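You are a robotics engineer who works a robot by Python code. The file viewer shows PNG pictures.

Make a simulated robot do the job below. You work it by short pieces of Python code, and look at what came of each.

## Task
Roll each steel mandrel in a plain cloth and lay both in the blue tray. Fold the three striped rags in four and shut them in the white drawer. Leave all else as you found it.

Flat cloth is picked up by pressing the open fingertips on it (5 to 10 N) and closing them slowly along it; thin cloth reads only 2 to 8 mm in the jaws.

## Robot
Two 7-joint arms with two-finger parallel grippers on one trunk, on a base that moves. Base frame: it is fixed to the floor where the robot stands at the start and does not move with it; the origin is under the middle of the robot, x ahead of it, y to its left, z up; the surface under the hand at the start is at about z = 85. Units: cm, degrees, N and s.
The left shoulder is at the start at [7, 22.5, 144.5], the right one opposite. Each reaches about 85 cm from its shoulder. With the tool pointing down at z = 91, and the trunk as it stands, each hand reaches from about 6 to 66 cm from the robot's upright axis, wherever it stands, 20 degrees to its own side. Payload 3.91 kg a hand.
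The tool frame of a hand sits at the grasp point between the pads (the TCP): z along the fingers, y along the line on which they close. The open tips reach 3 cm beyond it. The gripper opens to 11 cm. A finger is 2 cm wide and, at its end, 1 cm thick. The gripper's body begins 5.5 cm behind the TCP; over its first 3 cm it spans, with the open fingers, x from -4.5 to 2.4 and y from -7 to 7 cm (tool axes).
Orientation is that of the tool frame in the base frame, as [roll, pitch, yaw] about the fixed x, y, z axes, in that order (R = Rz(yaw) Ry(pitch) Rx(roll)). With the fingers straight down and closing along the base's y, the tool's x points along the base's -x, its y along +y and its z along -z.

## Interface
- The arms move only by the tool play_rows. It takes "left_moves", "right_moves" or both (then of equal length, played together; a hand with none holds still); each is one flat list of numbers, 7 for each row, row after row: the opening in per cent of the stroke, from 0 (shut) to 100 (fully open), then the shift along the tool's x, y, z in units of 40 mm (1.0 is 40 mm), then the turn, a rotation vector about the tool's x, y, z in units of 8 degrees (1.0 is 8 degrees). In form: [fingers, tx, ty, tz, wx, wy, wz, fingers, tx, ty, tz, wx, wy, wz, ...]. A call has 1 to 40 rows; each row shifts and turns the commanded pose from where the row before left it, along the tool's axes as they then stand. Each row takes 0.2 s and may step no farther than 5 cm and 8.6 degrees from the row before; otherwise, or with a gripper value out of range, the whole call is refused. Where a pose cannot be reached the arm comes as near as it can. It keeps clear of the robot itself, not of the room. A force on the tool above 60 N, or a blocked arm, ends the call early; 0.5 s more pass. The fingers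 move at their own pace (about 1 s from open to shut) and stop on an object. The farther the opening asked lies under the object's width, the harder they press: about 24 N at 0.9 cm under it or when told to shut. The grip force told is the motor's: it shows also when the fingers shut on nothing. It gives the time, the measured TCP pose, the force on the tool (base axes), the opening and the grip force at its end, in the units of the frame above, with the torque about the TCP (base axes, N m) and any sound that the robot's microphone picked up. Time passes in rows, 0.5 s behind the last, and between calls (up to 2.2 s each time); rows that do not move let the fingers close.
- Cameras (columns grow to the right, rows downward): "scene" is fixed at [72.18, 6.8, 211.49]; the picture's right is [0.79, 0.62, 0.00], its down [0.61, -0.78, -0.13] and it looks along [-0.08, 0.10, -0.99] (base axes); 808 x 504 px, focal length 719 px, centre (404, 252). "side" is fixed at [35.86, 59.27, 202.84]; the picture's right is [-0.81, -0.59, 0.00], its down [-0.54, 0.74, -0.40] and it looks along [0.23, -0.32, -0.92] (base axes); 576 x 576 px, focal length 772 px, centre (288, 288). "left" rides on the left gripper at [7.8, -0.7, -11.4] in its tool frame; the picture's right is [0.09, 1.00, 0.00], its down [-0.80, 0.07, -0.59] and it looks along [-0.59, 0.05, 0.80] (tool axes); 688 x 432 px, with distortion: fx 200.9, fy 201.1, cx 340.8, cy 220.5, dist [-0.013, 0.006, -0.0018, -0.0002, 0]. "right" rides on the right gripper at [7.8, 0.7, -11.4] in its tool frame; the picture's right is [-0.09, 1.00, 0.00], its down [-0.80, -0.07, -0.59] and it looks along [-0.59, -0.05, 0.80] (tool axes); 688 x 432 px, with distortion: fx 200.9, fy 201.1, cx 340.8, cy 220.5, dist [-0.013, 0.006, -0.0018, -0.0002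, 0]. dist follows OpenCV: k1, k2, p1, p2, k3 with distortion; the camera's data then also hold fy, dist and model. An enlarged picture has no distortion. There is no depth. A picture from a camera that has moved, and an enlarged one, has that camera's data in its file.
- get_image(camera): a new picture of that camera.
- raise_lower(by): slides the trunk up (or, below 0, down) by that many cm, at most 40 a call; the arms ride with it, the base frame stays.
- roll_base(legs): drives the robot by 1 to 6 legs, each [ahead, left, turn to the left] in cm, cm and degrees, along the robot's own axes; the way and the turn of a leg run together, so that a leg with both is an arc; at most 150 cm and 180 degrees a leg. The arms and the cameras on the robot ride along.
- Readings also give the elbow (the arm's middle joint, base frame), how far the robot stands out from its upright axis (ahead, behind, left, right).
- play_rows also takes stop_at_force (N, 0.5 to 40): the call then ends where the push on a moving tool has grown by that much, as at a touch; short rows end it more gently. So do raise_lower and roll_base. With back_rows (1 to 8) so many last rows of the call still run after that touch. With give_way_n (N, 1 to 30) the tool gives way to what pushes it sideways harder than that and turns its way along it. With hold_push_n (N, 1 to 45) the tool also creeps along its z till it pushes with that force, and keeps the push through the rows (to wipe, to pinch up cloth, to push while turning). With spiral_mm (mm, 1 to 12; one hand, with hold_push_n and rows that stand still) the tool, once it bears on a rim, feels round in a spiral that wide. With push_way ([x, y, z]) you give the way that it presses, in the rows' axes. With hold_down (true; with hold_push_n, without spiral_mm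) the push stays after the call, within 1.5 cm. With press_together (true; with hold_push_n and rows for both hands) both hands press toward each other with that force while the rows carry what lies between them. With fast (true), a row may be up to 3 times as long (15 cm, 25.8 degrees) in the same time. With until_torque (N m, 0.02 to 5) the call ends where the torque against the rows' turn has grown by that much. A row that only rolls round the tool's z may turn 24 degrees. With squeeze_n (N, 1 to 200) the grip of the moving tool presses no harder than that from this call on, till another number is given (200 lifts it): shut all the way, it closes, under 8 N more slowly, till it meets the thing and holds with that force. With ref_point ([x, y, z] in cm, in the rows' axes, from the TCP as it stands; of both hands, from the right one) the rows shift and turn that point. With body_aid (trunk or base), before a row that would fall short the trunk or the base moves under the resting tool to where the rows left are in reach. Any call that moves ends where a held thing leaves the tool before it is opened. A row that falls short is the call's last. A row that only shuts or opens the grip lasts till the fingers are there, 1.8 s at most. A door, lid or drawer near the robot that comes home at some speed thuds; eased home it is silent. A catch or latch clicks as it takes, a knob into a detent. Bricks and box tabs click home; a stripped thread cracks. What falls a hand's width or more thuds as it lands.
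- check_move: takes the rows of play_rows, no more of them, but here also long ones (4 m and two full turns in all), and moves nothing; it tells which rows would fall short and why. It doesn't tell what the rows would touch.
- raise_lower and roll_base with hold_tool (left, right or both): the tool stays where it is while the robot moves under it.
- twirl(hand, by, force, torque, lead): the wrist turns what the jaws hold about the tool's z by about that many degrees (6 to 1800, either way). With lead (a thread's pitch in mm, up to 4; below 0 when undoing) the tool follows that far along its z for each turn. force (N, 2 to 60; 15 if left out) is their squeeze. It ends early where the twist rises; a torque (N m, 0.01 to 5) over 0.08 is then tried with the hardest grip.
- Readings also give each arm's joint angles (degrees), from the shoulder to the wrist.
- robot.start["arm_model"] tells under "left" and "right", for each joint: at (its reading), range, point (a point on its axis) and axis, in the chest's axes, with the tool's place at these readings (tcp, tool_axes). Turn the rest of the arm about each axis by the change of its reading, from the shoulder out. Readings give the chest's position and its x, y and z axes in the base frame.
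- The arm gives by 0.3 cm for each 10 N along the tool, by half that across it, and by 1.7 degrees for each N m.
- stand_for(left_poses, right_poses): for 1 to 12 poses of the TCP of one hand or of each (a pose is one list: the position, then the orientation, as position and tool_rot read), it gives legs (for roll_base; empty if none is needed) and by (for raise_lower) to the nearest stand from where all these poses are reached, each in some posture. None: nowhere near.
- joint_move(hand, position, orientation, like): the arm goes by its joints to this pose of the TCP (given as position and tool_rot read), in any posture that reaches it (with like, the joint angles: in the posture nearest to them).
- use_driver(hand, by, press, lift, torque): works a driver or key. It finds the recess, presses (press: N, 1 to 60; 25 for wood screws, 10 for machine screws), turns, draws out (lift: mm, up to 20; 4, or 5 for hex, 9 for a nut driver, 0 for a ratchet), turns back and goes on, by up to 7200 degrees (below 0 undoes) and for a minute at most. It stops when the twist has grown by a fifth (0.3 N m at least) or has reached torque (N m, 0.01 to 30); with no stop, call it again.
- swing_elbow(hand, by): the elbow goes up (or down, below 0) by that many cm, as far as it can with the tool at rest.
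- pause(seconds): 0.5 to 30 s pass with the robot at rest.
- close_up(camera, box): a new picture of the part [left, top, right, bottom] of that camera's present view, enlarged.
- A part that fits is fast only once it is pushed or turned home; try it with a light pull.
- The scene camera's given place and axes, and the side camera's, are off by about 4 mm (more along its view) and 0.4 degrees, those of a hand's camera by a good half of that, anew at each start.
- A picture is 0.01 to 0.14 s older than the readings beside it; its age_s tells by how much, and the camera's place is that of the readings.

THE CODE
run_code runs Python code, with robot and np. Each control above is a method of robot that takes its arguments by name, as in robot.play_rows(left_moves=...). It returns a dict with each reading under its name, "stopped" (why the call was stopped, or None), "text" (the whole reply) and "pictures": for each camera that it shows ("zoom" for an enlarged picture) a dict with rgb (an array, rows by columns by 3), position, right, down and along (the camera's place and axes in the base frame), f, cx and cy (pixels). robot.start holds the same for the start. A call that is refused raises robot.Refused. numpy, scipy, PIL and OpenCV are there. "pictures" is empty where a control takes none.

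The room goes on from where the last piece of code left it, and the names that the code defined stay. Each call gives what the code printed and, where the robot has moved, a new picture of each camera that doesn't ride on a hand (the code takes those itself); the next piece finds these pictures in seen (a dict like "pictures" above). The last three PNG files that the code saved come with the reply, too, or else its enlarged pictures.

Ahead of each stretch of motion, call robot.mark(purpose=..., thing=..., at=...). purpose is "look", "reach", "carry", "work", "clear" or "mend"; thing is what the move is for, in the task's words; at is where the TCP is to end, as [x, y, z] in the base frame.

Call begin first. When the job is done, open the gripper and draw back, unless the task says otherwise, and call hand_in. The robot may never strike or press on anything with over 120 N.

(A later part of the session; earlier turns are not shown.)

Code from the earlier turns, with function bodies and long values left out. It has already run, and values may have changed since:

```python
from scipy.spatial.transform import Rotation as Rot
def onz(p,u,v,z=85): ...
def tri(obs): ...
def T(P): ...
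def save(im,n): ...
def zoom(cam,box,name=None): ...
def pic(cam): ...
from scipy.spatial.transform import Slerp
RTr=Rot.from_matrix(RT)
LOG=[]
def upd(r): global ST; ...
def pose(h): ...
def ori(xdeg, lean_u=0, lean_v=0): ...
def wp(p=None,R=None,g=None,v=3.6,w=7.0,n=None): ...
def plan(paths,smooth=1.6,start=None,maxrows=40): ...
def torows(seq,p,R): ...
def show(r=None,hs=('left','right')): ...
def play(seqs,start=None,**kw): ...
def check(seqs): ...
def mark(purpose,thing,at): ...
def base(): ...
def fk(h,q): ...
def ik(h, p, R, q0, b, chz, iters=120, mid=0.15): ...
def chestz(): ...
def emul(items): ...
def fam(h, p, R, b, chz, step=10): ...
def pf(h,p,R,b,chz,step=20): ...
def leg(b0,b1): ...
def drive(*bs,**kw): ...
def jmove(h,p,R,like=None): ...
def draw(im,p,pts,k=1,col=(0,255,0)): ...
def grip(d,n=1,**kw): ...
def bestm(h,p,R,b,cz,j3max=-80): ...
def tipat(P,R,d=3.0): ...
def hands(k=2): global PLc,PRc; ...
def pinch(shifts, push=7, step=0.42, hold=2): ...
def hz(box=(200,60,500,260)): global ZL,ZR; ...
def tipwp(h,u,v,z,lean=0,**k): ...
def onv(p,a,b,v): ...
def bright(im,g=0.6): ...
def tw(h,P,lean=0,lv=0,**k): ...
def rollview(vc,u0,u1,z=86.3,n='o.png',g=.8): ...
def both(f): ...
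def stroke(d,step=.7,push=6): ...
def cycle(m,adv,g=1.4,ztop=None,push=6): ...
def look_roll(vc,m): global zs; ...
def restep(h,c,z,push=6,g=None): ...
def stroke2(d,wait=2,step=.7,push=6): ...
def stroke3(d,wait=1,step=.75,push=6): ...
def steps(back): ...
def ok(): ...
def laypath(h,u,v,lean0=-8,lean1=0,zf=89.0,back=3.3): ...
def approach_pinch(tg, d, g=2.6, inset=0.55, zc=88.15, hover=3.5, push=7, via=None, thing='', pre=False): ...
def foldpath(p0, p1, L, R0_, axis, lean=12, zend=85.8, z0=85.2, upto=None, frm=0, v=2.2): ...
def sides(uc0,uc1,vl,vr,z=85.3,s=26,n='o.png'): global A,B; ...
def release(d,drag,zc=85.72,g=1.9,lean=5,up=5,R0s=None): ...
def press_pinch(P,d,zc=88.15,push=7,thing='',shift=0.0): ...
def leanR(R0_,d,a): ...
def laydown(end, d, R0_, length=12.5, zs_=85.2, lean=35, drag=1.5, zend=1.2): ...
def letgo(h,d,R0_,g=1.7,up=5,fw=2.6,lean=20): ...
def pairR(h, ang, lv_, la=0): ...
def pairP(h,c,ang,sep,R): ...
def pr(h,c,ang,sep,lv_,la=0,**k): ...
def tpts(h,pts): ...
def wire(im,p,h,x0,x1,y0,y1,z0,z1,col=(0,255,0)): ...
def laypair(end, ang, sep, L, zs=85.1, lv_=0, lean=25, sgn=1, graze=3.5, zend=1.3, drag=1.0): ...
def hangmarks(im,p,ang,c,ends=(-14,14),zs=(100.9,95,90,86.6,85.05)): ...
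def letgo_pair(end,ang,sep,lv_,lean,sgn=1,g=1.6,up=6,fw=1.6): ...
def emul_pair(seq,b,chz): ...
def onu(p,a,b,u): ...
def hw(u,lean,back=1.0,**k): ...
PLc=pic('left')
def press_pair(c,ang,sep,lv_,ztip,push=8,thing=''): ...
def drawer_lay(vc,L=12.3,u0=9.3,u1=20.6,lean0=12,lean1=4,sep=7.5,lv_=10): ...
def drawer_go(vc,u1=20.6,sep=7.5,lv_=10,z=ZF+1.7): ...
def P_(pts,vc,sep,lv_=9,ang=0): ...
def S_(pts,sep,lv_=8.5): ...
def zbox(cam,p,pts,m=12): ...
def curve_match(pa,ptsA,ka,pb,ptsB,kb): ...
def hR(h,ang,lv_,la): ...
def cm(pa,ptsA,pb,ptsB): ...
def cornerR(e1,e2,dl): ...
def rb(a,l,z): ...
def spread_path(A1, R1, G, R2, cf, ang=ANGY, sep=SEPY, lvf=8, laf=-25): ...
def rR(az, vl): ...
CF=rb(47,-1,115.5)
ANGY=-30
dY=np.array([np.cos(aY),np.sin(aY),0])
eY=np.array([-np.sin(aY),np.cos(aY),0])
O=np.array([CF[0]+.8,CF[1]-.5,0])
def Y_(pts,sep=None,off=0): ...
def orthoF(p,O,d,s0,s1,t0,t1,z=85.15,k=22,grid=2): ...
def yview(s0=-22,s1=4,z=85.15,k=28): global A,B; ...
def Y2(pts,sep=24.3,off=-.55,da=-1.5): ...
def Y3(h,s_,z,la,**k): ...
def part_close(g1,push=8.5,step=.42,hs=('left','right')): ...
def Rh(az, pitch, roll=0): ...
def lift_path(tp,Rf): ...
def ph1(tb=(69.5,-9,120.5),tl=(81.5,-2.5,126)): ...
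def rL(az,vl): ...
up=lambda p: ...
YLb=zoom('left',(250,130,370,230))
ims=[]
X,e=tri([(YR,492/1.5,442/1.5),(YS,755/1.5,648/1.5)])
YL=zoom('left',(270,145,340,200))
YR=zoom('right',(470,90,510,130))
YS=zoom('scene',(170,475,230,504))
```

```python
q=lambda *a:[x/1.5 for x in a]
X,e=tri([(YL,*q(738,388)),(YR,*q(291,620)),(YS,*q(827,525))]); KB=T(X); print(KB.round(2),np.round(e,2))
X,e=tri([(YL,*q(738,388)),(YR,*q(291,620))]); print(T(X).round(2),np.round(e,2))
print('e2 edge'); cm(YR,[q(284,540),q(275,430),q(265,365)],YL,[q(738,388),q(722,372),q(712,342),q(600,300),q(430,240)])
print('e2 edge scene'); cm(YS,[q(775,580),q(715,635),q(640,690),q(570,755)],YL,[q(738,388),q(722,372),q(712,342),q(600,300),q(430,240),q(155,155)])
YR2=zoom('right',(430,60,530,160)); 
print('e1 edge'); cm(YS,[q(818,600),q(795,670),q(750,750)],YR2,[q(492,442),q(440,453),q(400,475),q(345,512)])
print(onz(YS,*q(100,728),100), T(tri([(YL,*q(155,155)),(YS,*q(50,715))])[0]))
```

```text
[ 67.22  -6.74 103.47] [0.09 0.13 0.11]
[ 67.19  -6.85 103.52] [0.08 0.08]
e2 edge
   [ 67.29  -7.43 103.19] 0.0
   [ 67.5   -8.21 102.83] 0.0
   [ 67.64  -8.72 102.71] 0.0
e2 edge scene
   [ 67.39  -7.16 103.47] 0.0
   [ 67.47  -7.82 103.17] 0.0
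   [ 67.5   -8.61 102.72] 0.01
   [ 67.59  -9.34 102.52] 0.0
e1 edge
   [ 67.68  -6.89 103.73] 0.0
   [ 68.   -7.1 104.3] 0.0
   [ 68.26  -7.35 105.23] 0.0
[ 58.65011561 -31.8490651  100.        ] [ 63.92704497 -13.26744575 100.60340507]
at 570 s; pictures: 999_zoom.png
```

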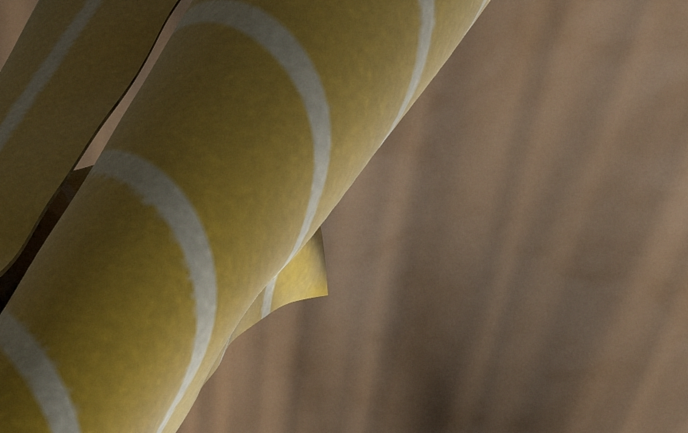

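```python
f2=np.array([.17,-.90,-.39]); f2/=np.linalg.norm(f2); f1=np.array([.40,-.3,.86]); f1-=f2*(f1@f2); f1/=np.linalg.norm(f1)
RgL=cornerR(f1,f2,0); ML=RgL.as_matrix(); print(ML.round(2))
GL=KB+1.35*f1+1.7*f2; print(GL.round(2))
s=plan({'left':[wp(tipat(GL,RgL,3+5.5),RgL,g=2.8,v=1.6,w=5),wp(tipat(GL,RgL,3+1.5),RgL,v=1.5),wp(tipat(GL,RgL),RgL,v=1.0)]},smooth=1.6)
t=check(s)['text']; print(t,len(s['left']))
if t.startswith('every'):
    mark('reach','yellow striped rag',tipat(GL,RgL)); show(play(s),hs=('left',))
    YL=zoom('left',(290,140,410,240)); YR=zoom('right',(450,70,550,170)); YS=zoom('scene',(170,455,260,504))
    save(up(YL),'a.png'); save(up(YR),'b.png'); save(up(YS),'c.png')
```

```text
[[-0.4   0.9   0.17]
 [ 0.3   0.31 -0.9 ]
 [-0.87 -0.31 -0.39]]
[ 68.05  -8.68 103.98]
every row is in reach 11
left p [ 67.53  -6.07 105.13] x [-0.4   0.3  -0.87] z [ 0.17 -0.91 -0.39] F [0.6 3.1 3.1] w 2.84 gf 0.0 q [62, 46, -118, 106, 18, -2, 78] el [ 63.  40. 134.]
   left joints allow a turn about the tool's z of [260.0, -110.0]
at 572 s; pictures: scene, side, a.png, b.png, c.png
```

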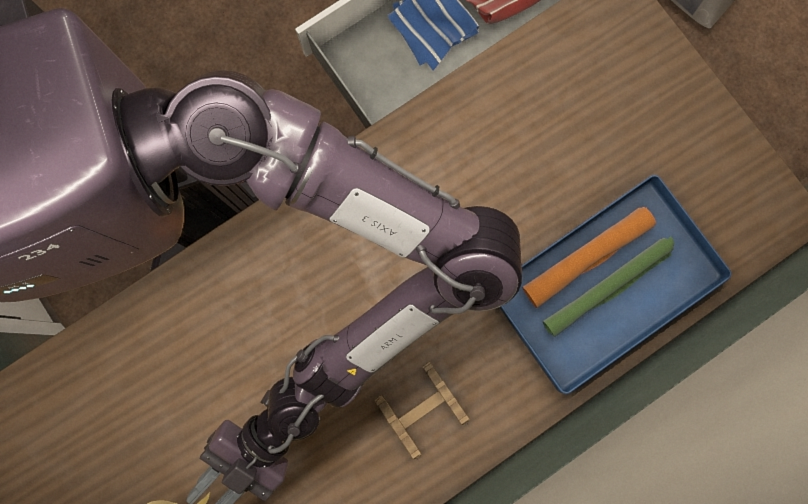

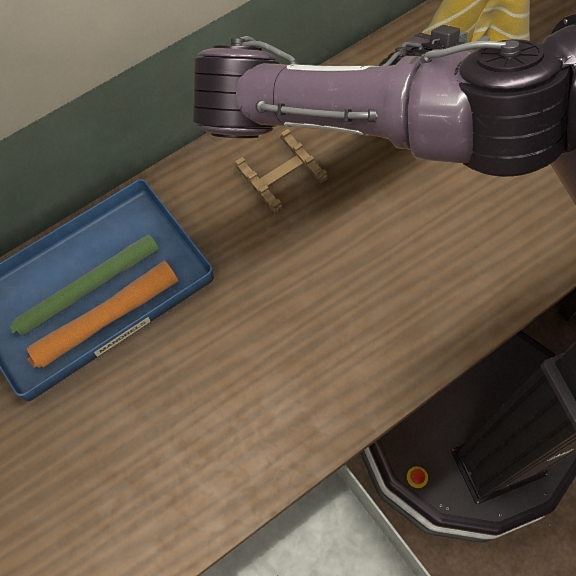

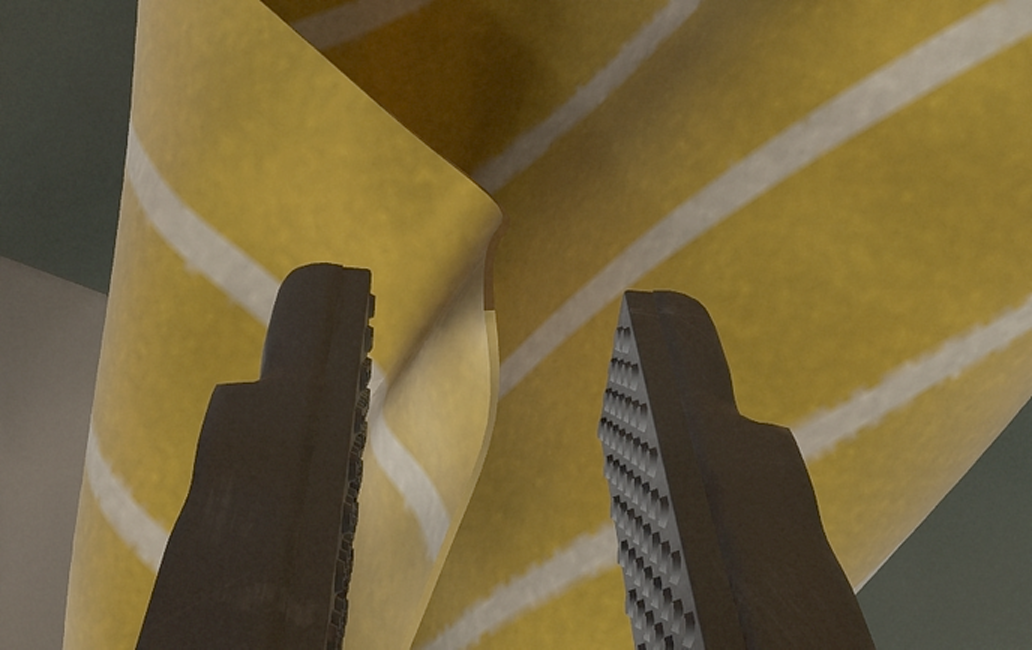

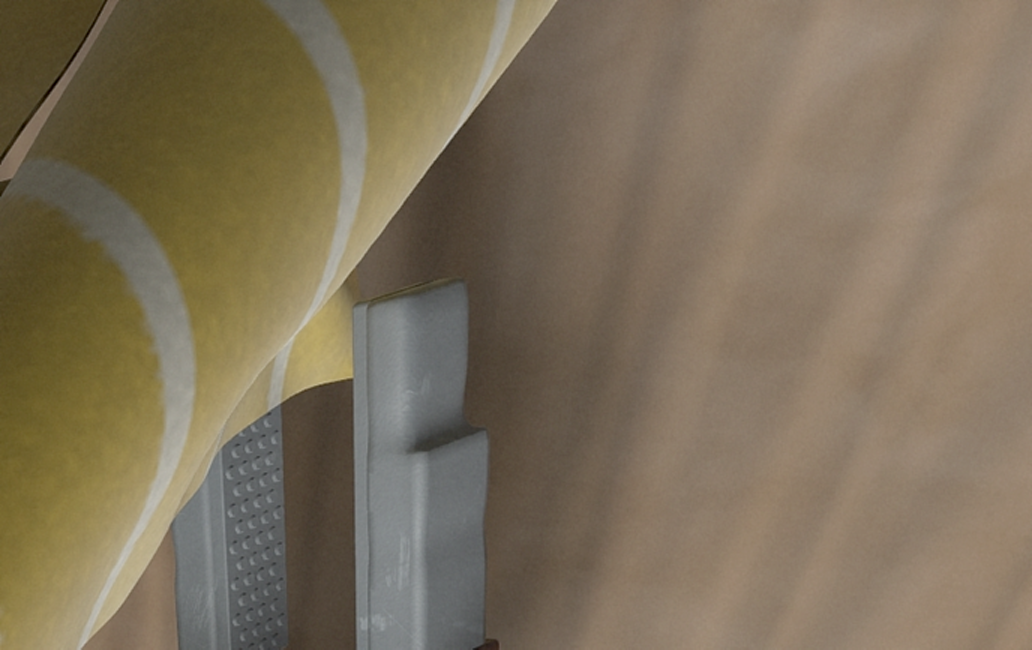

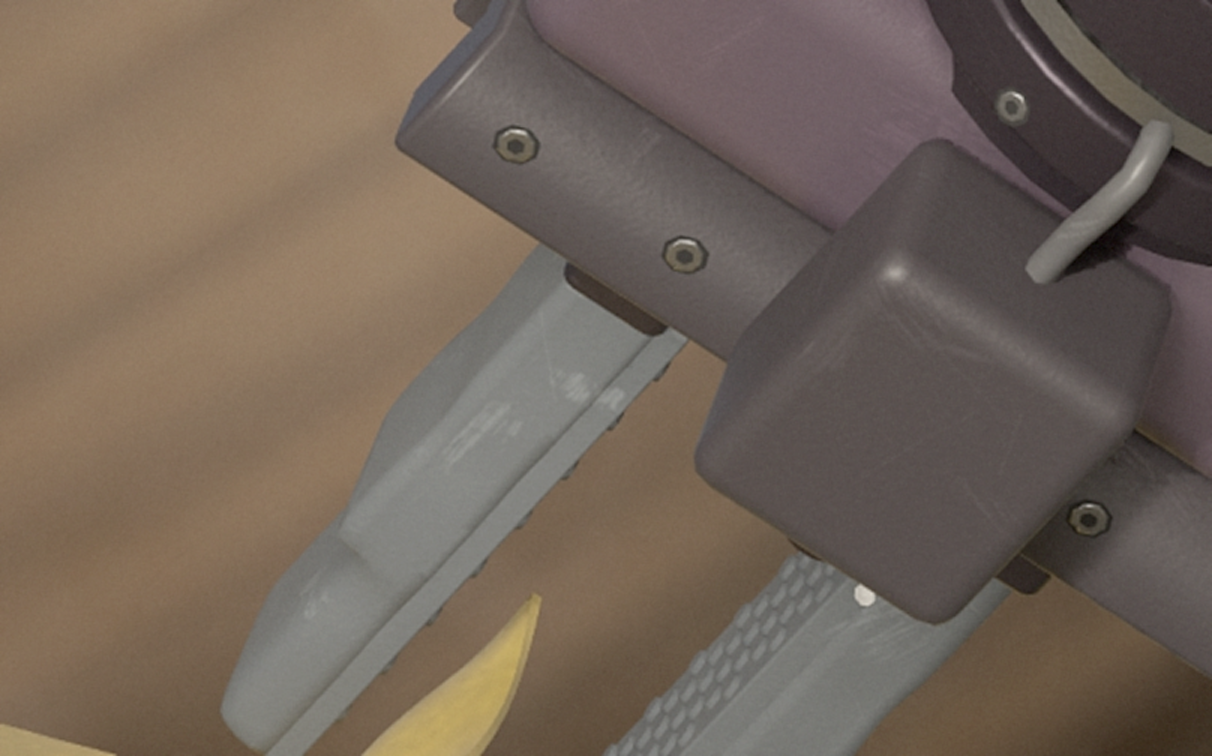

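```python
mark('reach','yellow striped rag',tipat(GL,RgL)); show(grip({'left':0}),hs=('left',))
print(CF)
for L_ in LOG[-42:-6]:
    try:
        def tp(h):
            R=RTr.inv()*Rot.from_euler('xyz',L_[h+'_tool_rot'],degrees=True); return T(L_[h+'_position'])+3*R.as_matrix()[:,2],R
        a,Ra=tp('left'); c,Rc=tp('right'); m=(a+c)/2-O
        print(L_.get('time',L_.get('t')),'s,t,z',round(m@dY,1),round(m@eY,1),round(m[2],1),'sep',round(np.linalg.norm(a-c),1),'la',round(-np.degrees(np.arcsin(Rc.as_matrix()[:,2]@dY))),'w',L_['left_gripper_width'],L_['right_gripper_width'],'elR',T(L_['right_elbow']).round(0),np.round(L_['right_joint angles']).astype(int).tolist(),'b',np.round(L_['robot x, y, heading']))
    except Exception as ex: print('x',ex)
```

```text
left p [ 67.56  -6.05 105.16] x [-0.4   0.3  -0.87] z [ 0.17 -0.91 -0.39] F [0.7 3.2 3.3] w 0.2 gf 24.2 q [62, 46, -118, 106, 18, -2, 78] el [ 63.  40. 134.]
   left_mean force [1.53, 2.85, 3.14]
   right_mean force [0.87, -0.05, 1.31]
   left joints allow a turn about the tool's z of [260.0, -110.0]
[ 70.72707805  -7.33400802 115.5       ]
None s,t,z -80.8 25.3 85.0 sep 7.9 la -14 w 0.35 0.2 elR [ -2.  34. 122.] [55, 6, -113, 98, -75, -53, 145] b [ 12.  72. -57.]
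None s,t,z -83.9 32.6 74.6 sep 7.9 la -18 w 0.32 0.2 elR [ -7.  45. 113.] [28, -3, -106, 67, -42, -74, 102] b [ 12.  72. -57.]
None s,t,z -87.7 39.2 77.3 sep 7.9 la -14 w 0.32 0.2 elR [ -7.  47. 113.] [24, -6, -103, 70, -44, -73, 103] b [ 12.  72. -57.]
None s,t,z -90.3 43.5 74.6 sep 7.9 la -13 w 0.32 0.2 elR [-11.  50. 106.] [14, -6, -100, 72, -8, -82, 66] b [ 12.  72. -57.]
None s,t,z -71.5 20.8 96.0 sep 21.1 la 0 w 3.62 3.71 elR [-19.  48. 105.] [0, 5, -24, 117, 10, -115, -74] b [ 12.  72. -57.]
None s,t,z -7.6 -1.4 96.0 sep 21.1 la 0 w 3.62 3.71 elR [ 28. -20. 105.] [0, 5, -24, 117, 10, -115, -74] b [ 26.  -2. -33.]
None s,t,z 0.2 0.0 94.5 sep 26.3 la 0 w 3.33 3.71 elR [ 27. -20. 105.] [-1, 5, -24, 117, 10, -115, -74] b [ 26.  -2. -33.]
None s,t,z 1.3 -0.1 91.2 sep 28.5 la 0 w 2.73 3.71 elR [ 28. -20. 105.] [0, 5, -24, 117, 10, -115, -74] b [ 26.  -2. -33.]
None s,t,z 1.3 -0.1 91.1 sep 28.4 la 0 w 0.2 3.71 elR [ 28. -20. 105.] [0, 5, -24, 117, 10, -115, -74] b [ 26.  -2. -33.]
None s,t,z -0.4 0.0 95.2 sep 25.4 la 0 w 0.2 3.71 elR [ 28. -20. 105.] [0, 5, -24, 117, 10, -115, -74] b [ 26.  -2. -33.]
None s,t,z -0.4 0.0 104.7 sep 25.4 la 0 w 0.2 3.71 elR [ 28. -20. 114.] [0, 5, -24, 117, 10, -115, -74] b [ 26.  -2. -33.]
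None s,t,z -11.1 -2.7 114.8 sep 28.2 la 0 w 0.2 3.71 elR [ 28. -20. 114.] [0, 5, -24, 117, 10, -115, -74] b [ 26.  -2. -33.]
None s,t,z -4.7 1.4 112.8 sep 21.3 la -64 w 0.17 4.32 elR [ 20. -10. 116.] [-17, -7, -67, 96, 81, -9, -8] b [ 26.  -2. -33.]
None s,t,z -4.7 1.4 114.6 sep 24.3 la -64 w 0.17 4.32 elR [ 20. -10. 116.] [-17, -7, -67, 95, 81, -9, -8] b [ 26.  -2. -33.]
None s,t,z -4.7 1.4 114.6 sep 24.3 la -64 w 0.17 4.32 elR [ 20. -10. 116.] [-17, -7, -67, 95, 81, -9, -8] b [ 26.  -2. -33.]
None s,t,z -4.6 1.3 114.1 sep 23.5 la -64 w 0.17 4.32 elR [ 20. -10. 116.] [-17, -7, -67, 95, 81, -9, -8] b [ 26.  -2. -33.]
None s,t,z -4.6 1.3 114.1 sep 23.5 la -64 w 0.17 4.32 elR [ 20. -10. 116.] [-17, -7, -67, 95, 81, -9, -8] b [ 26.  -2. -33.]
None s,t,z -4.7 1.4 114.1 sep 23.5 la -64 w 0.17 4.32 elR [ 20. -10. 116.] [-17, -7, -67, 95, 81, -9, -8] b [ 26.  -2. -33.]
None s,t,z -4.7 1.4 114.1 sep 23.5 la -64 w 0.17 4.32 elR [ 20. -10. 116.] [-17, -7, -67, 95, 81, -9, -8] b [ 26.  -2. -33.]
None s,t,z 0.2 0.4 113.5 sep 21.5 la -66 w 0.17 2.64 elR [ 22. -13. 115.] [-13, -3, -52, 97, 64, -13, -20] b [ 26.  -2. -33.]
None s,t,z 0.2 0.4 113.6 sep 21.4 la -66 w 0.17 0.2 elR [ 22. -13. 115.] [-13, -3, -52, 97, 64, -14, -20] b [ 26.  -2. -33.]
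None s,t,z -1.0 0.1 115.5 sep 23.0 la -23 w 0.17 0.2 elR [ 28. -18. 114.] [-1, 1, -15, 131, -19, -107, -49] b [ 26.  -2. -33.]
None s,t,z -16.1 -0.0 97.9 sep 23.4 la -18 w 0.17 0.2 elR [ 22. -34. 120.] [-3, 38, -54, 127, -20, -87, 6] b [ 26.  -2. -33.]
None s,t,z -24.0 0.0 101.0 sep 23.3 la -14 w 0.17 0.2 elR [ 21. -34. 120.] [-5, 39, -62, 136, -21, -94, 13] b [ 26.  -2. -33.]
None s,t,z -4.6 -0.5 88.0 sep 24.3 la 10 w 0.17 0.2 elR [ 28. -15. 114.] [-2, -5, -6, 87, -16, -94, -51] b [ 26.  -2. -33.]
None s,t,z -2.5 -0.6 92.0 sep 24.2 la 0 w 1.59 1.57 elR [ 27. -17. 114.] [-4, 0, -12, 96, -15, -93, -47] b [ 26.  -2. -33.]
None s,t,z -10.5 0.5 86.6 sep 10.3 la 3 w 5.13 4.84 elR [ 37. -17. 116.] [16, -3, -29, 67, -46, -81, -92] b [ 26.  -2. -33.]
None s,t,z -10.5 0.4 85.3 sep 10.4 la 3 w 4.99 4.84 elR [ 37. -18. 116.] [17, -3, -31, 63, -44, -77, -92] b [ 26.  -2. -33.]
None s,t,z -10.5 0.5 85.3 sep 10.4 la 3 w 3.07 2.84 elR [ 37. -18. 116.] [17, -3, -31, 63, -44, -77, -92] b [ 26.  -2. -33.]
None s,t,z -10.4 0.4 85.3 sep 10.3 la 3 w 0.81 1.07 elR [ 37. -18. 116.] [17, -3, -31, 63, -44, -77, -91] b [ 26.  -2. -33.]
None s,t,z -9.4 -3.3 99.3 sep 10.3 la -1 w 0.29 0.26 elR [ 23. -22. 115.] [-7, 12, -39, 116, 30, -101, -39] b [ 26.  -2. -33.]
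None s,t,z -1.4 -0.1 108.7 sep 23.2 la -40 w 0.29 3.6 elR [ 11. -10. 120.] [-38, -5, -7, 112, -22, -15, -15] b [ 26.  -2. -33.]
None s,t,z -1.4 -0.1 108.7 sep 23.3 la -40 w 0.29 3.6 elR [ 11. -10. 120.] [-38, -5, -7, 112, -22, -15, -15] b [ 26.  -2. -33.]
None s,t,z -1.8 -0.4 112.9 sep 17.5 la -40 w 0.29 3.6 elR [  9. -10. 122.] [-44, -5, -9, 129, -21, -25, -12] b [ 26.  -2. -33.]
None s,t,z -0.4 2.6 117.8 sep 22.7 la -32 w 0.29 2.99 elR [ 21. -17. 115.] [-14, 2, -13, 76, -40, 50, -21] b [ 26.  -2. -33.]
None s,t,z 0.6 4.6 119.0 sep 19.6 la -38 w 0.29 2.09 elR [ 27. -12. 115.] [-5, -8, -25, 60, -9, 74, 7] b [ 26.  -2. -33.]
at 573 s; pictures: scene, side
```

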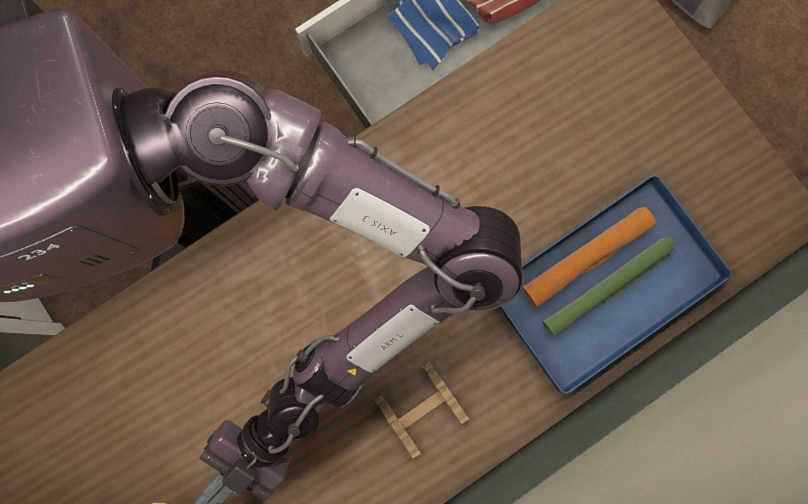

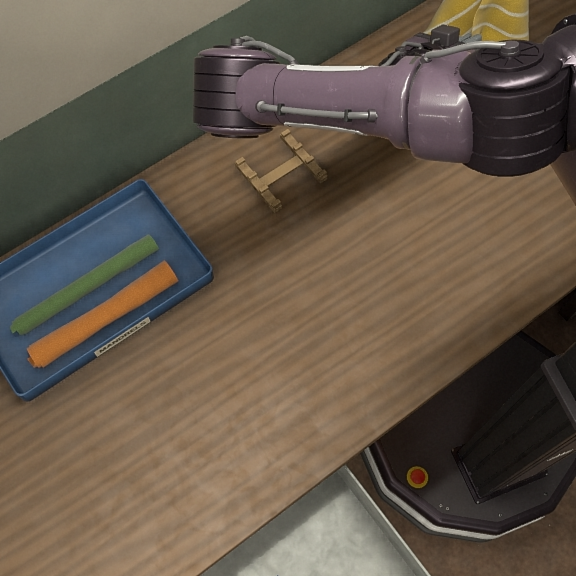

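```python
O_old=O.copy(); O=O_old+3*eY
pR0,RR0=pose('right'); pL0,RL0=pose('left'); tR0=pR0+3*RR0.as_matrix()[:,2]; tL0=pL0+3*RL0.as_matrix()[:,2]
cf=O+dY*0+[0,0,117.5]; fin=both(lambda h:pr(h,cf,ANGY,23.6,8,-25)); tf=both(lambda h:fin[h]['p']+3*fin[h]['R'].as_matrix()[:,2])
sL=Slerp([0,1],Rot.concatenate([RL0,fin['left']['R']])); sR=Slerp([0,1],Rot.concatenate([RR0,fin['right']['R']]))
P={'left':[],'right':[]}
for t,zl,zr,out in [(.3,111,127,1.0),(.6,116.5,124.5,2.0),(.85,118,120,1.2),(1,117.5,117.5,0)]:
    a=tL0+(tf['left']-tL0)*t+out*eY; a[2]=zl; c=tR0+(tf['right']-tR0)*t; c[2]=zr
    print(a.round(1),c.round(1),np.linalg.norm(a-c).round(1))
    P['left'].append(wp(tipat(a,sL(t)),sL(t),v=1.8,w=5)); P['right'].append(wp(tipat(c,sR(t)),sR(t),v=1.8,w=5))
s=plan(P,smooth=2.5); t=check(s)['text']; print(t,len(s['left']))
if t.startswith('every'):
    mark('mend','yellow striped rag',fin['right']['p']); show(play(s)); hands()
```

```text
[ 71.8  -3.8 111. ] [ 70.5 -15.3 127. ] 19.7
[ 75.6   1.2 116.5] [ 69.1 -15.4 124.5] 19.5
[ 77.9   4.  118. ] [ 67.9 -15.4 120. ] 21.9
[ 78.9   5.  117.5] [ 67.1 -15.5 117.5] 23.6
every row is in reach 20
left p [ 77.98   5.93 120.2 ] x [ 0.54  0.83 -0.12] z [ 0.3  -0.32 -0.9 ] F [-0.6 -0.8  2.1] w 0.2 gf 24.2 q [116, 48, -122, 118, -50, -6, 51] el [ 63.  41. 153.]
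right p [ 65.89 -15.08 120.24] x [-0.44 -0.89 -0.12] z [ 0.44 -0.09 -0.9 ] F [ 2.4  1.  -0.4] w 0.2 gf 24.2 q [104, 36, -104, 126, -77, -21, 102] el [ 46. -40. 150.]
   left joints allow a turn about the tool's z of [230.0, -120.0]
   right joints allow a turn about the tool's z of [70.0, -280.0]
at 580 s; pictures: scene, side, l.png, r.png
```

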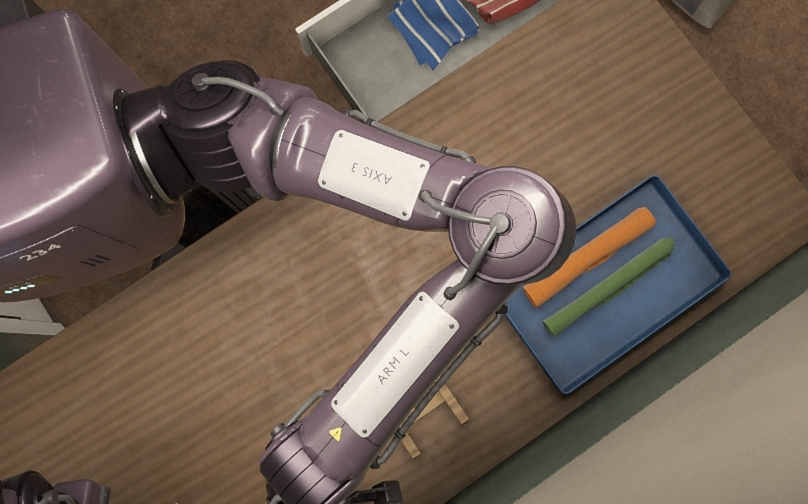

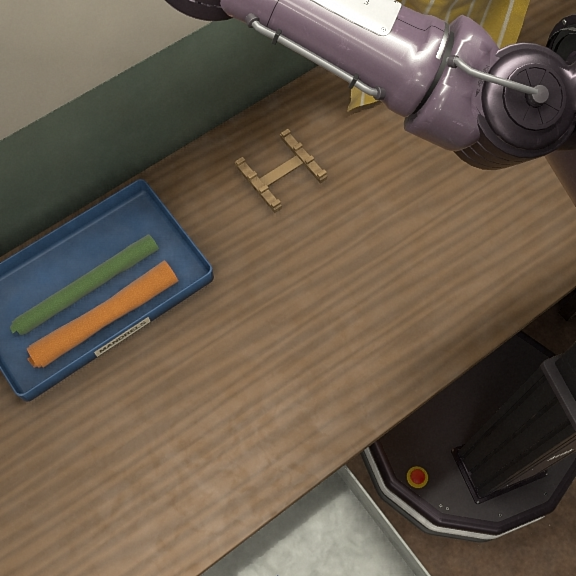

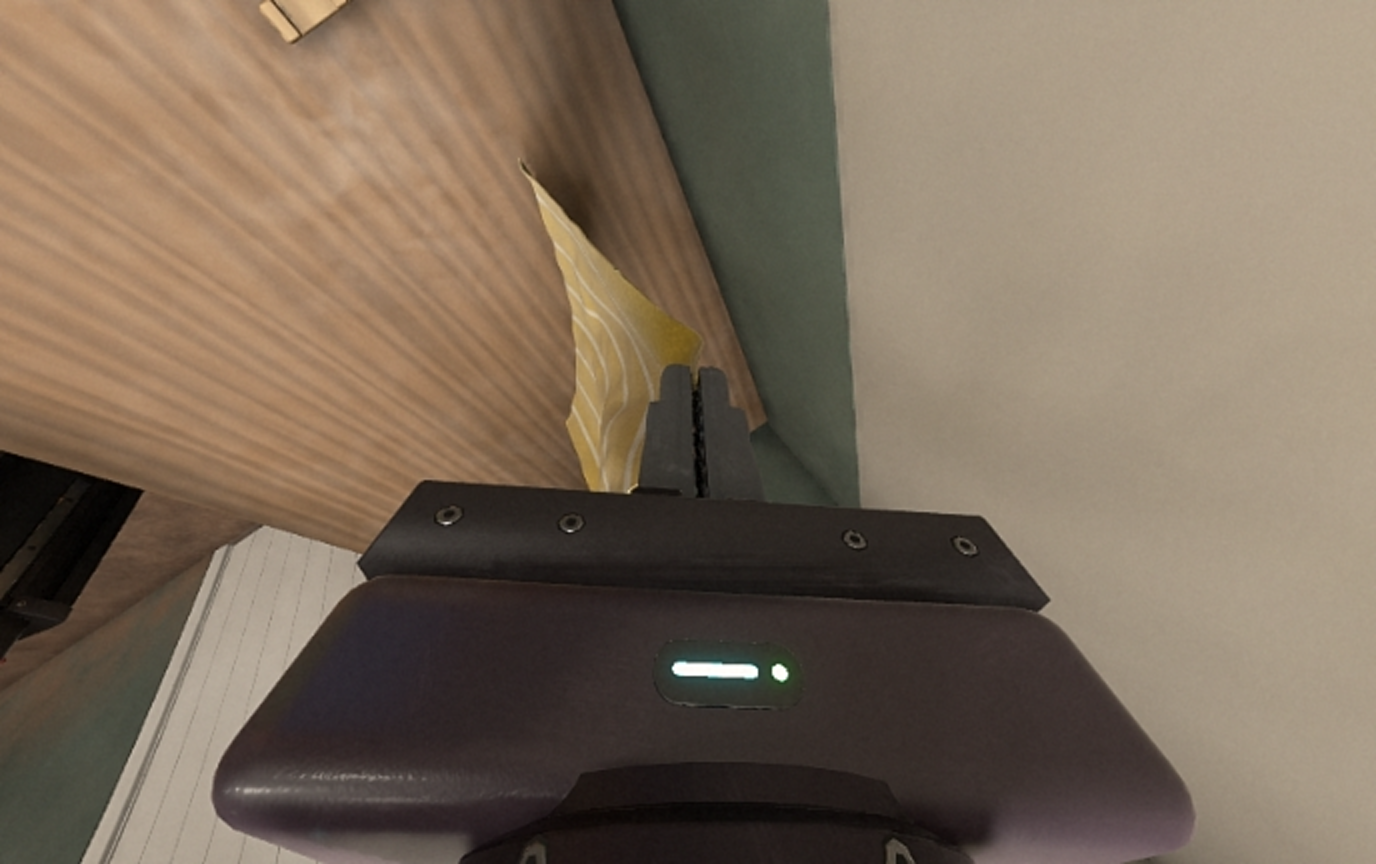

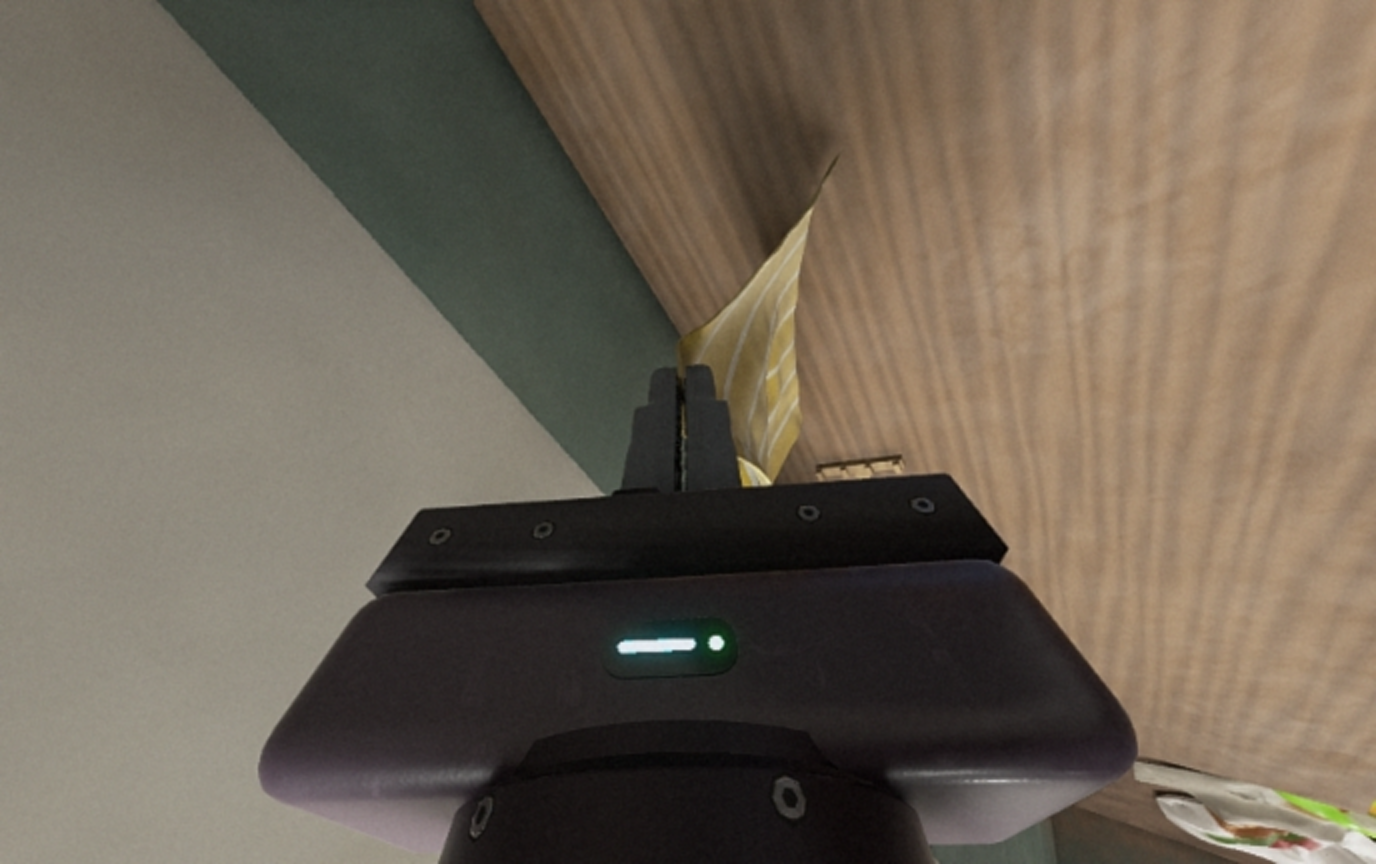

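```python
A=zoom('left',(220,60,400,250)); B=zoom('right',(300,60,480,250)); SDz=zoom('side',(320,0,560,150))
save(up(A),'a.png'); save(up(B),'b.png'); save(up(SDz),'c.png')
def st(P): m=np.array(P)-O; return np.array([m@dY,m@eY,P[2]]).round(2)
```

```text
at 581 s; pictures: a.png, b.png, c.png
```

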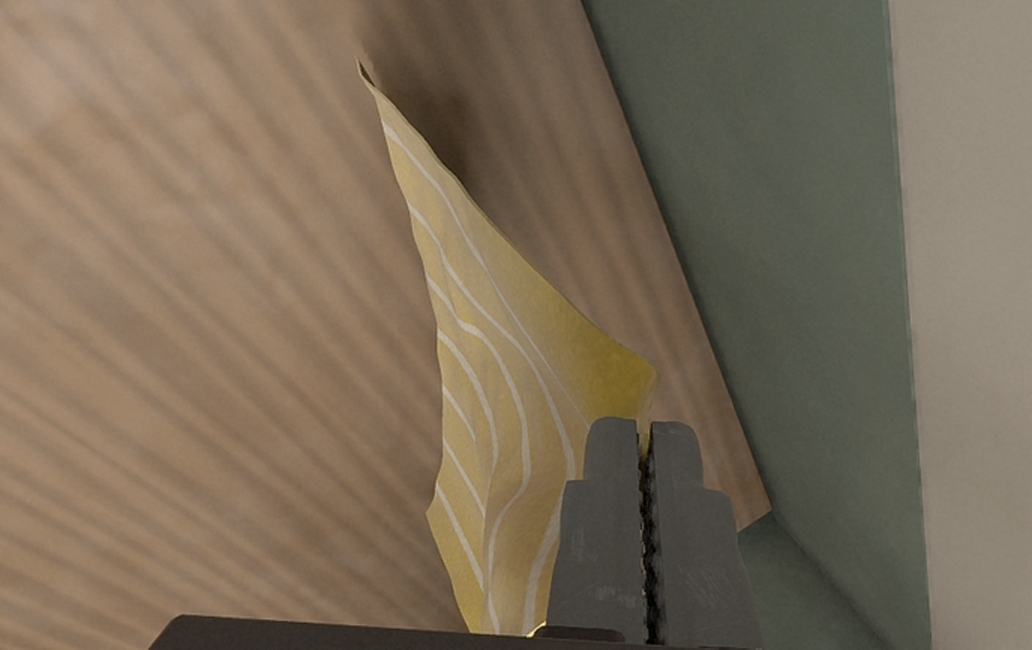

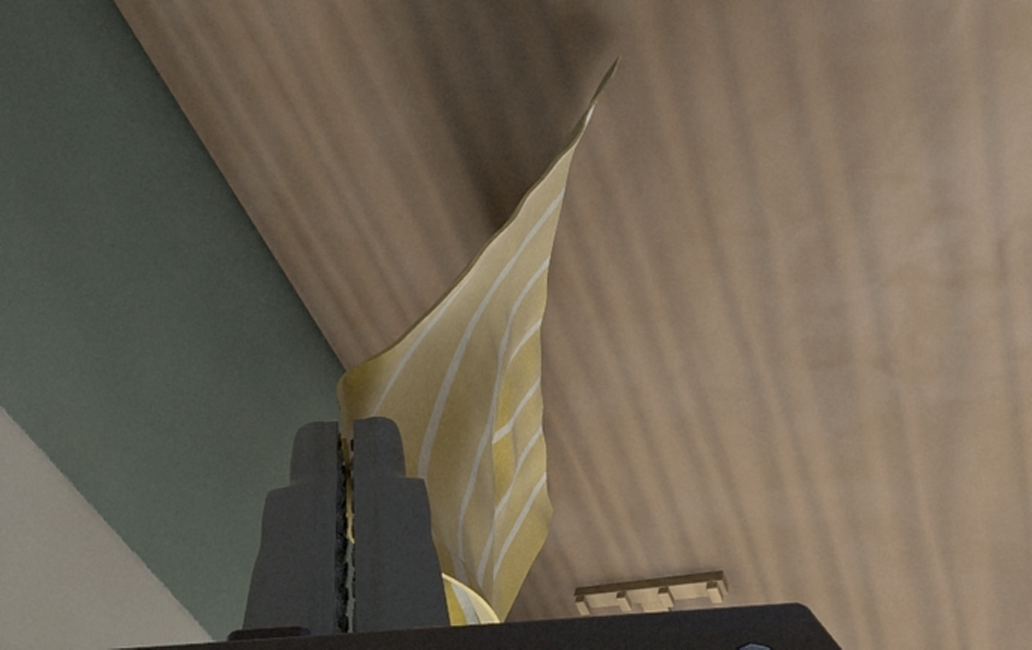

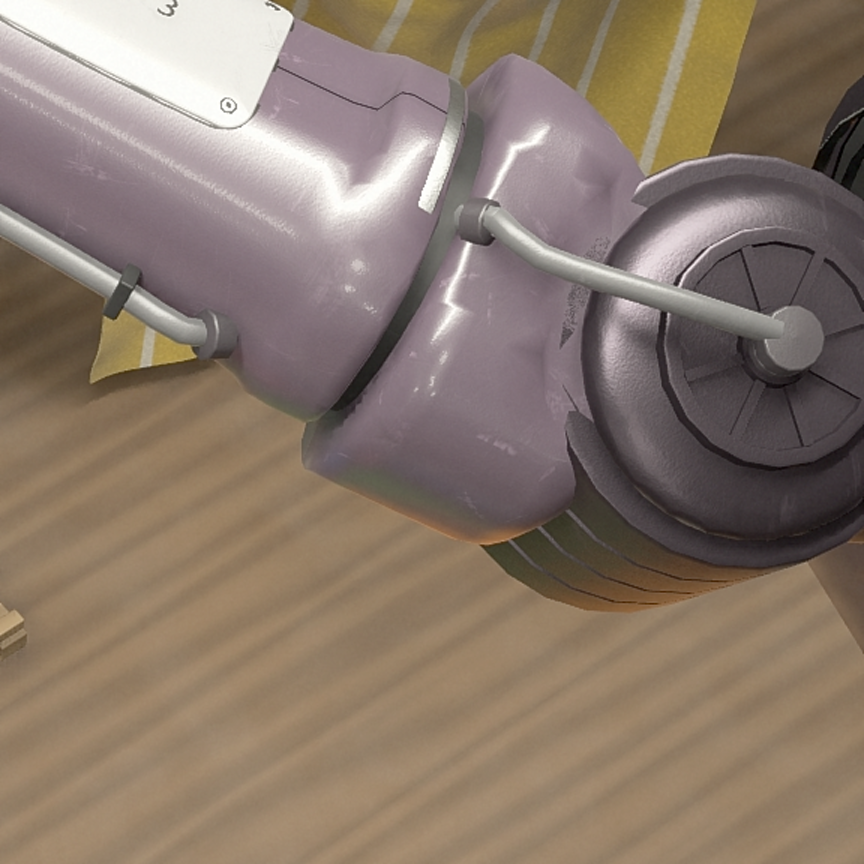

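```python
X,e=tri([(A,*q(358,60)),(B,*q(552,512)),(SDz,*q(90,382))]); HLc=T(X); print('left hem',st(HLc),np.round(e,2))
X,e=tri([(A,*q(426,513)),(B,*q(619,57))]); HRc=T(X); print('right hem',st(HRc),np.round(e,2),np.linalg.norm(HLc-HRc))
pts=[(-1.5,114.5,8,-25,1.5),(-5,110,8,-24,2.0),(-10,103.5,8,-21,2.2),(-16,98,8,-18,2.2),(-20.5,98.5,8,-16,1.8),(-24,101,8,-14,1.5)]
s=plan(Y_(pts,sep=25.3),smooth=2); print(len(s['left']),check(s)['text'])
```

```text
left hem [-1.34 14.49 88.02] [0.47 0.15 0.38]
right hem [ -1.15 -14.37  88.3 ] [0.05 0.05] 28.86791139080813
20 right hand would fall short: row 19 (row 19: the arm would meet the robot's body; short by 1.1 cm and 1.0 degrees; another posture of the arm reaches the last pose; with body_aid the robot looks for a place from which the rows are in reach)
at 581 s; pictures: scene, side
```

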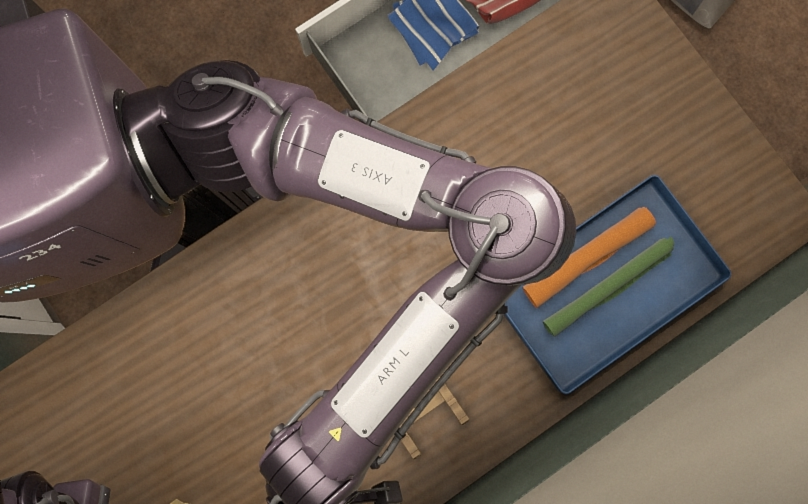

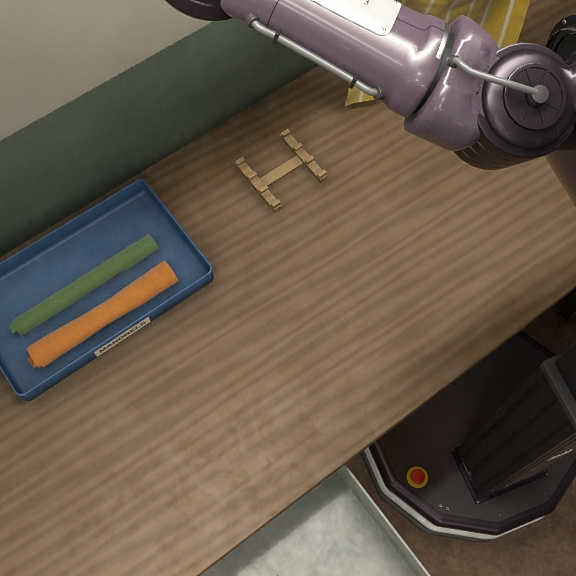

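```python
for end_,la_ in [((-23.8,100),-8),((-23.5,99.5),-4),((-23,99.5),0)]:
    pts=[(-1.6,115,8,-25,1.3),(-5.8,113.6,8,-24,1.8),(-10,111,8,-21,2.0),(-14,106.5,8,-18,2.2),(-18,102.3,8,-14,2.2),(-21.3,99.8,8,(la_-14)/2,1.8),(*end_,8,la_,1.3)]
    s=plan(Y_(pts,sep=25.4),smooth=2); t=check(s)['text']; print(len(s['left']),t)
    if t.startswith('every'): break
if t.startswith('every'):
    mark('work','yellow striped rag',s['right'][-1][0]); show(play(s)); yview()
```

```text
19 every row is in reach
left p [ 58.65  18.25 102.97] x [ 0.52  0.85 -0.14] z [ 0.05 -0.19 -0.98] F [1.4 0.1 1.3] w 0.2 gf 24.0 q [80, 71, -122, 133, -47, -28, 34] el [ 57.  50. 142.]
right p [ 45.4   -4.46 102.99] x [-0.48 -0.87 -0.14] z [ 0.19  0.05 -0.98] F [1.3 0.6 0.7] w 0.2 gf 23.8 q [80, 15, -123, 131, -66, -42, 126] el [ 53. -31. 138.]
   left joints allow a turn about the tool's z of [210.0, -140.0]
   right joints allow a turn about the tool's z of [50.0, -220.0]
at 585 s; pictures: scene, side, o.png, h.png
```

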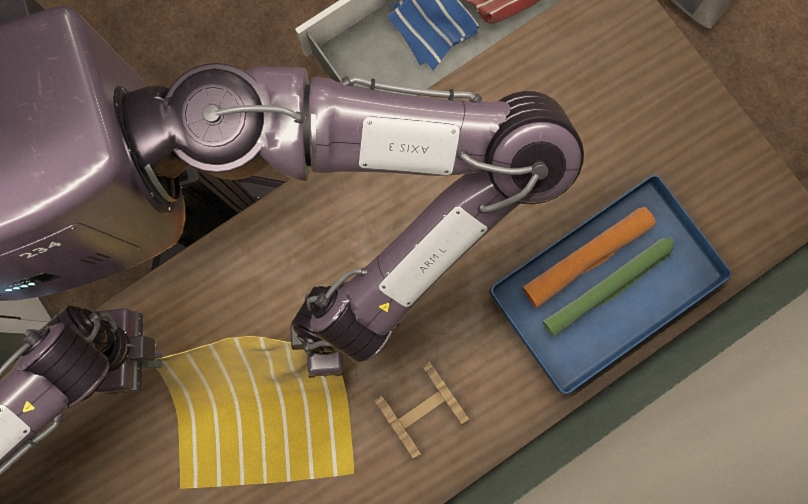

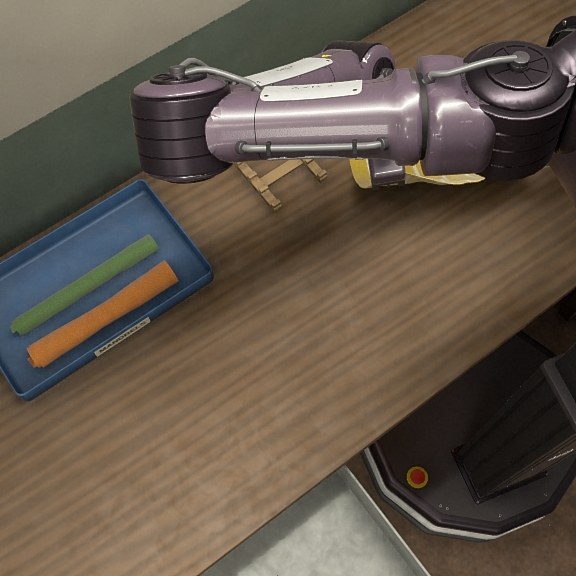

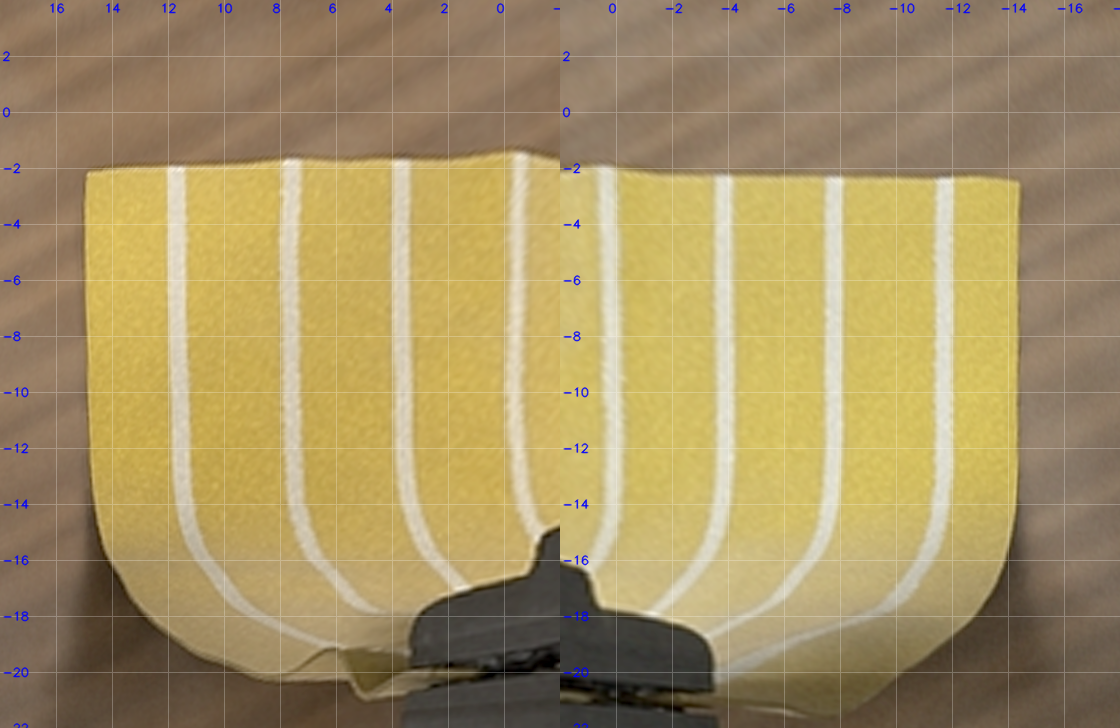

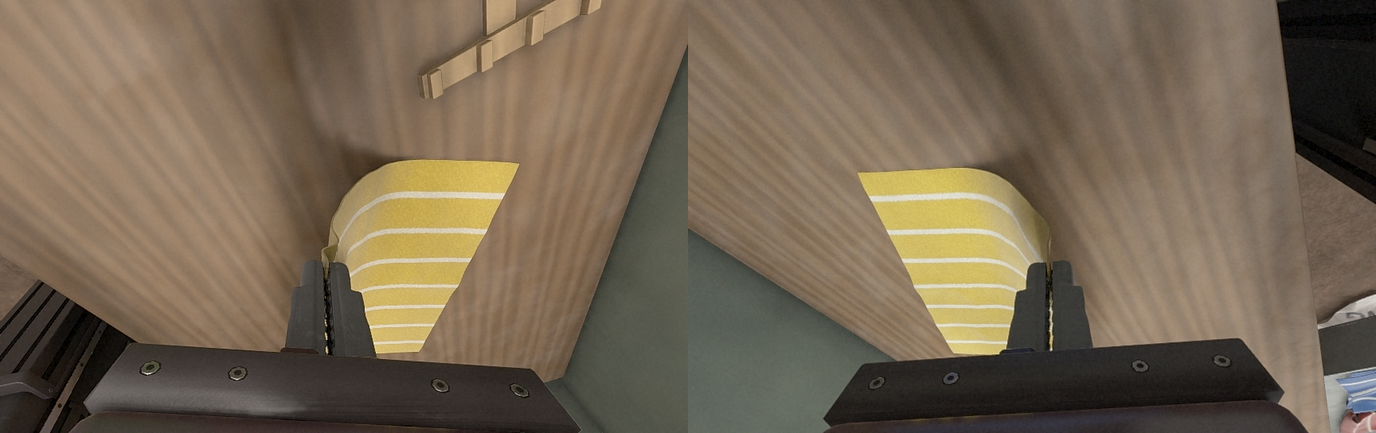

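```python
Y3=lambda pts,sep=26.0,off=.3,da=-.7: Y2(pts,sep,off,da)
s=plan(Y3([(-18.5,99.3,8,-4,2.0),(-11,96.3,8,2,2.2),(-5.9,90.8,8,9,1.8),(-4.6,88,8,13,1.1)]),smooth=2); t=check(s)['text']; print(len(s['left']),t)
if t.startswith('every'):
    mark('work','yellow striped rag',s['right'][-1][0]); show(play(s)); yview(z=85.3)
```

```text
16 every row is in reach
left p [76.61  8.55 90.87] x [ 0.48  0.87 -0.14] z [-0.26 -0.01 -0.96] F [ 0.9 -0.8  1.6] w 0.2 gf 23.8 q [71, 17, -118, 54, -60, 17, 28] el [ 67.  25. 134.]
right p [ 62.93 -14.61  90.87] x [-0.53 -0.84 -0.14] z [-0.12  0.23 -0.97] F [ 0.7 -0.6  1.3] w 0.2 gf 24.2 q [75, 23, -125, 80, -44, 7, 74] el [ 50. -35. 136.]
   left joints allow a turn about the tool's z of [220.0, -170.0]
   right joints allow a turn about the tool's z of [120.0, -260.0]
at 590 s; pictures: scene, side, o.png, h.png
```

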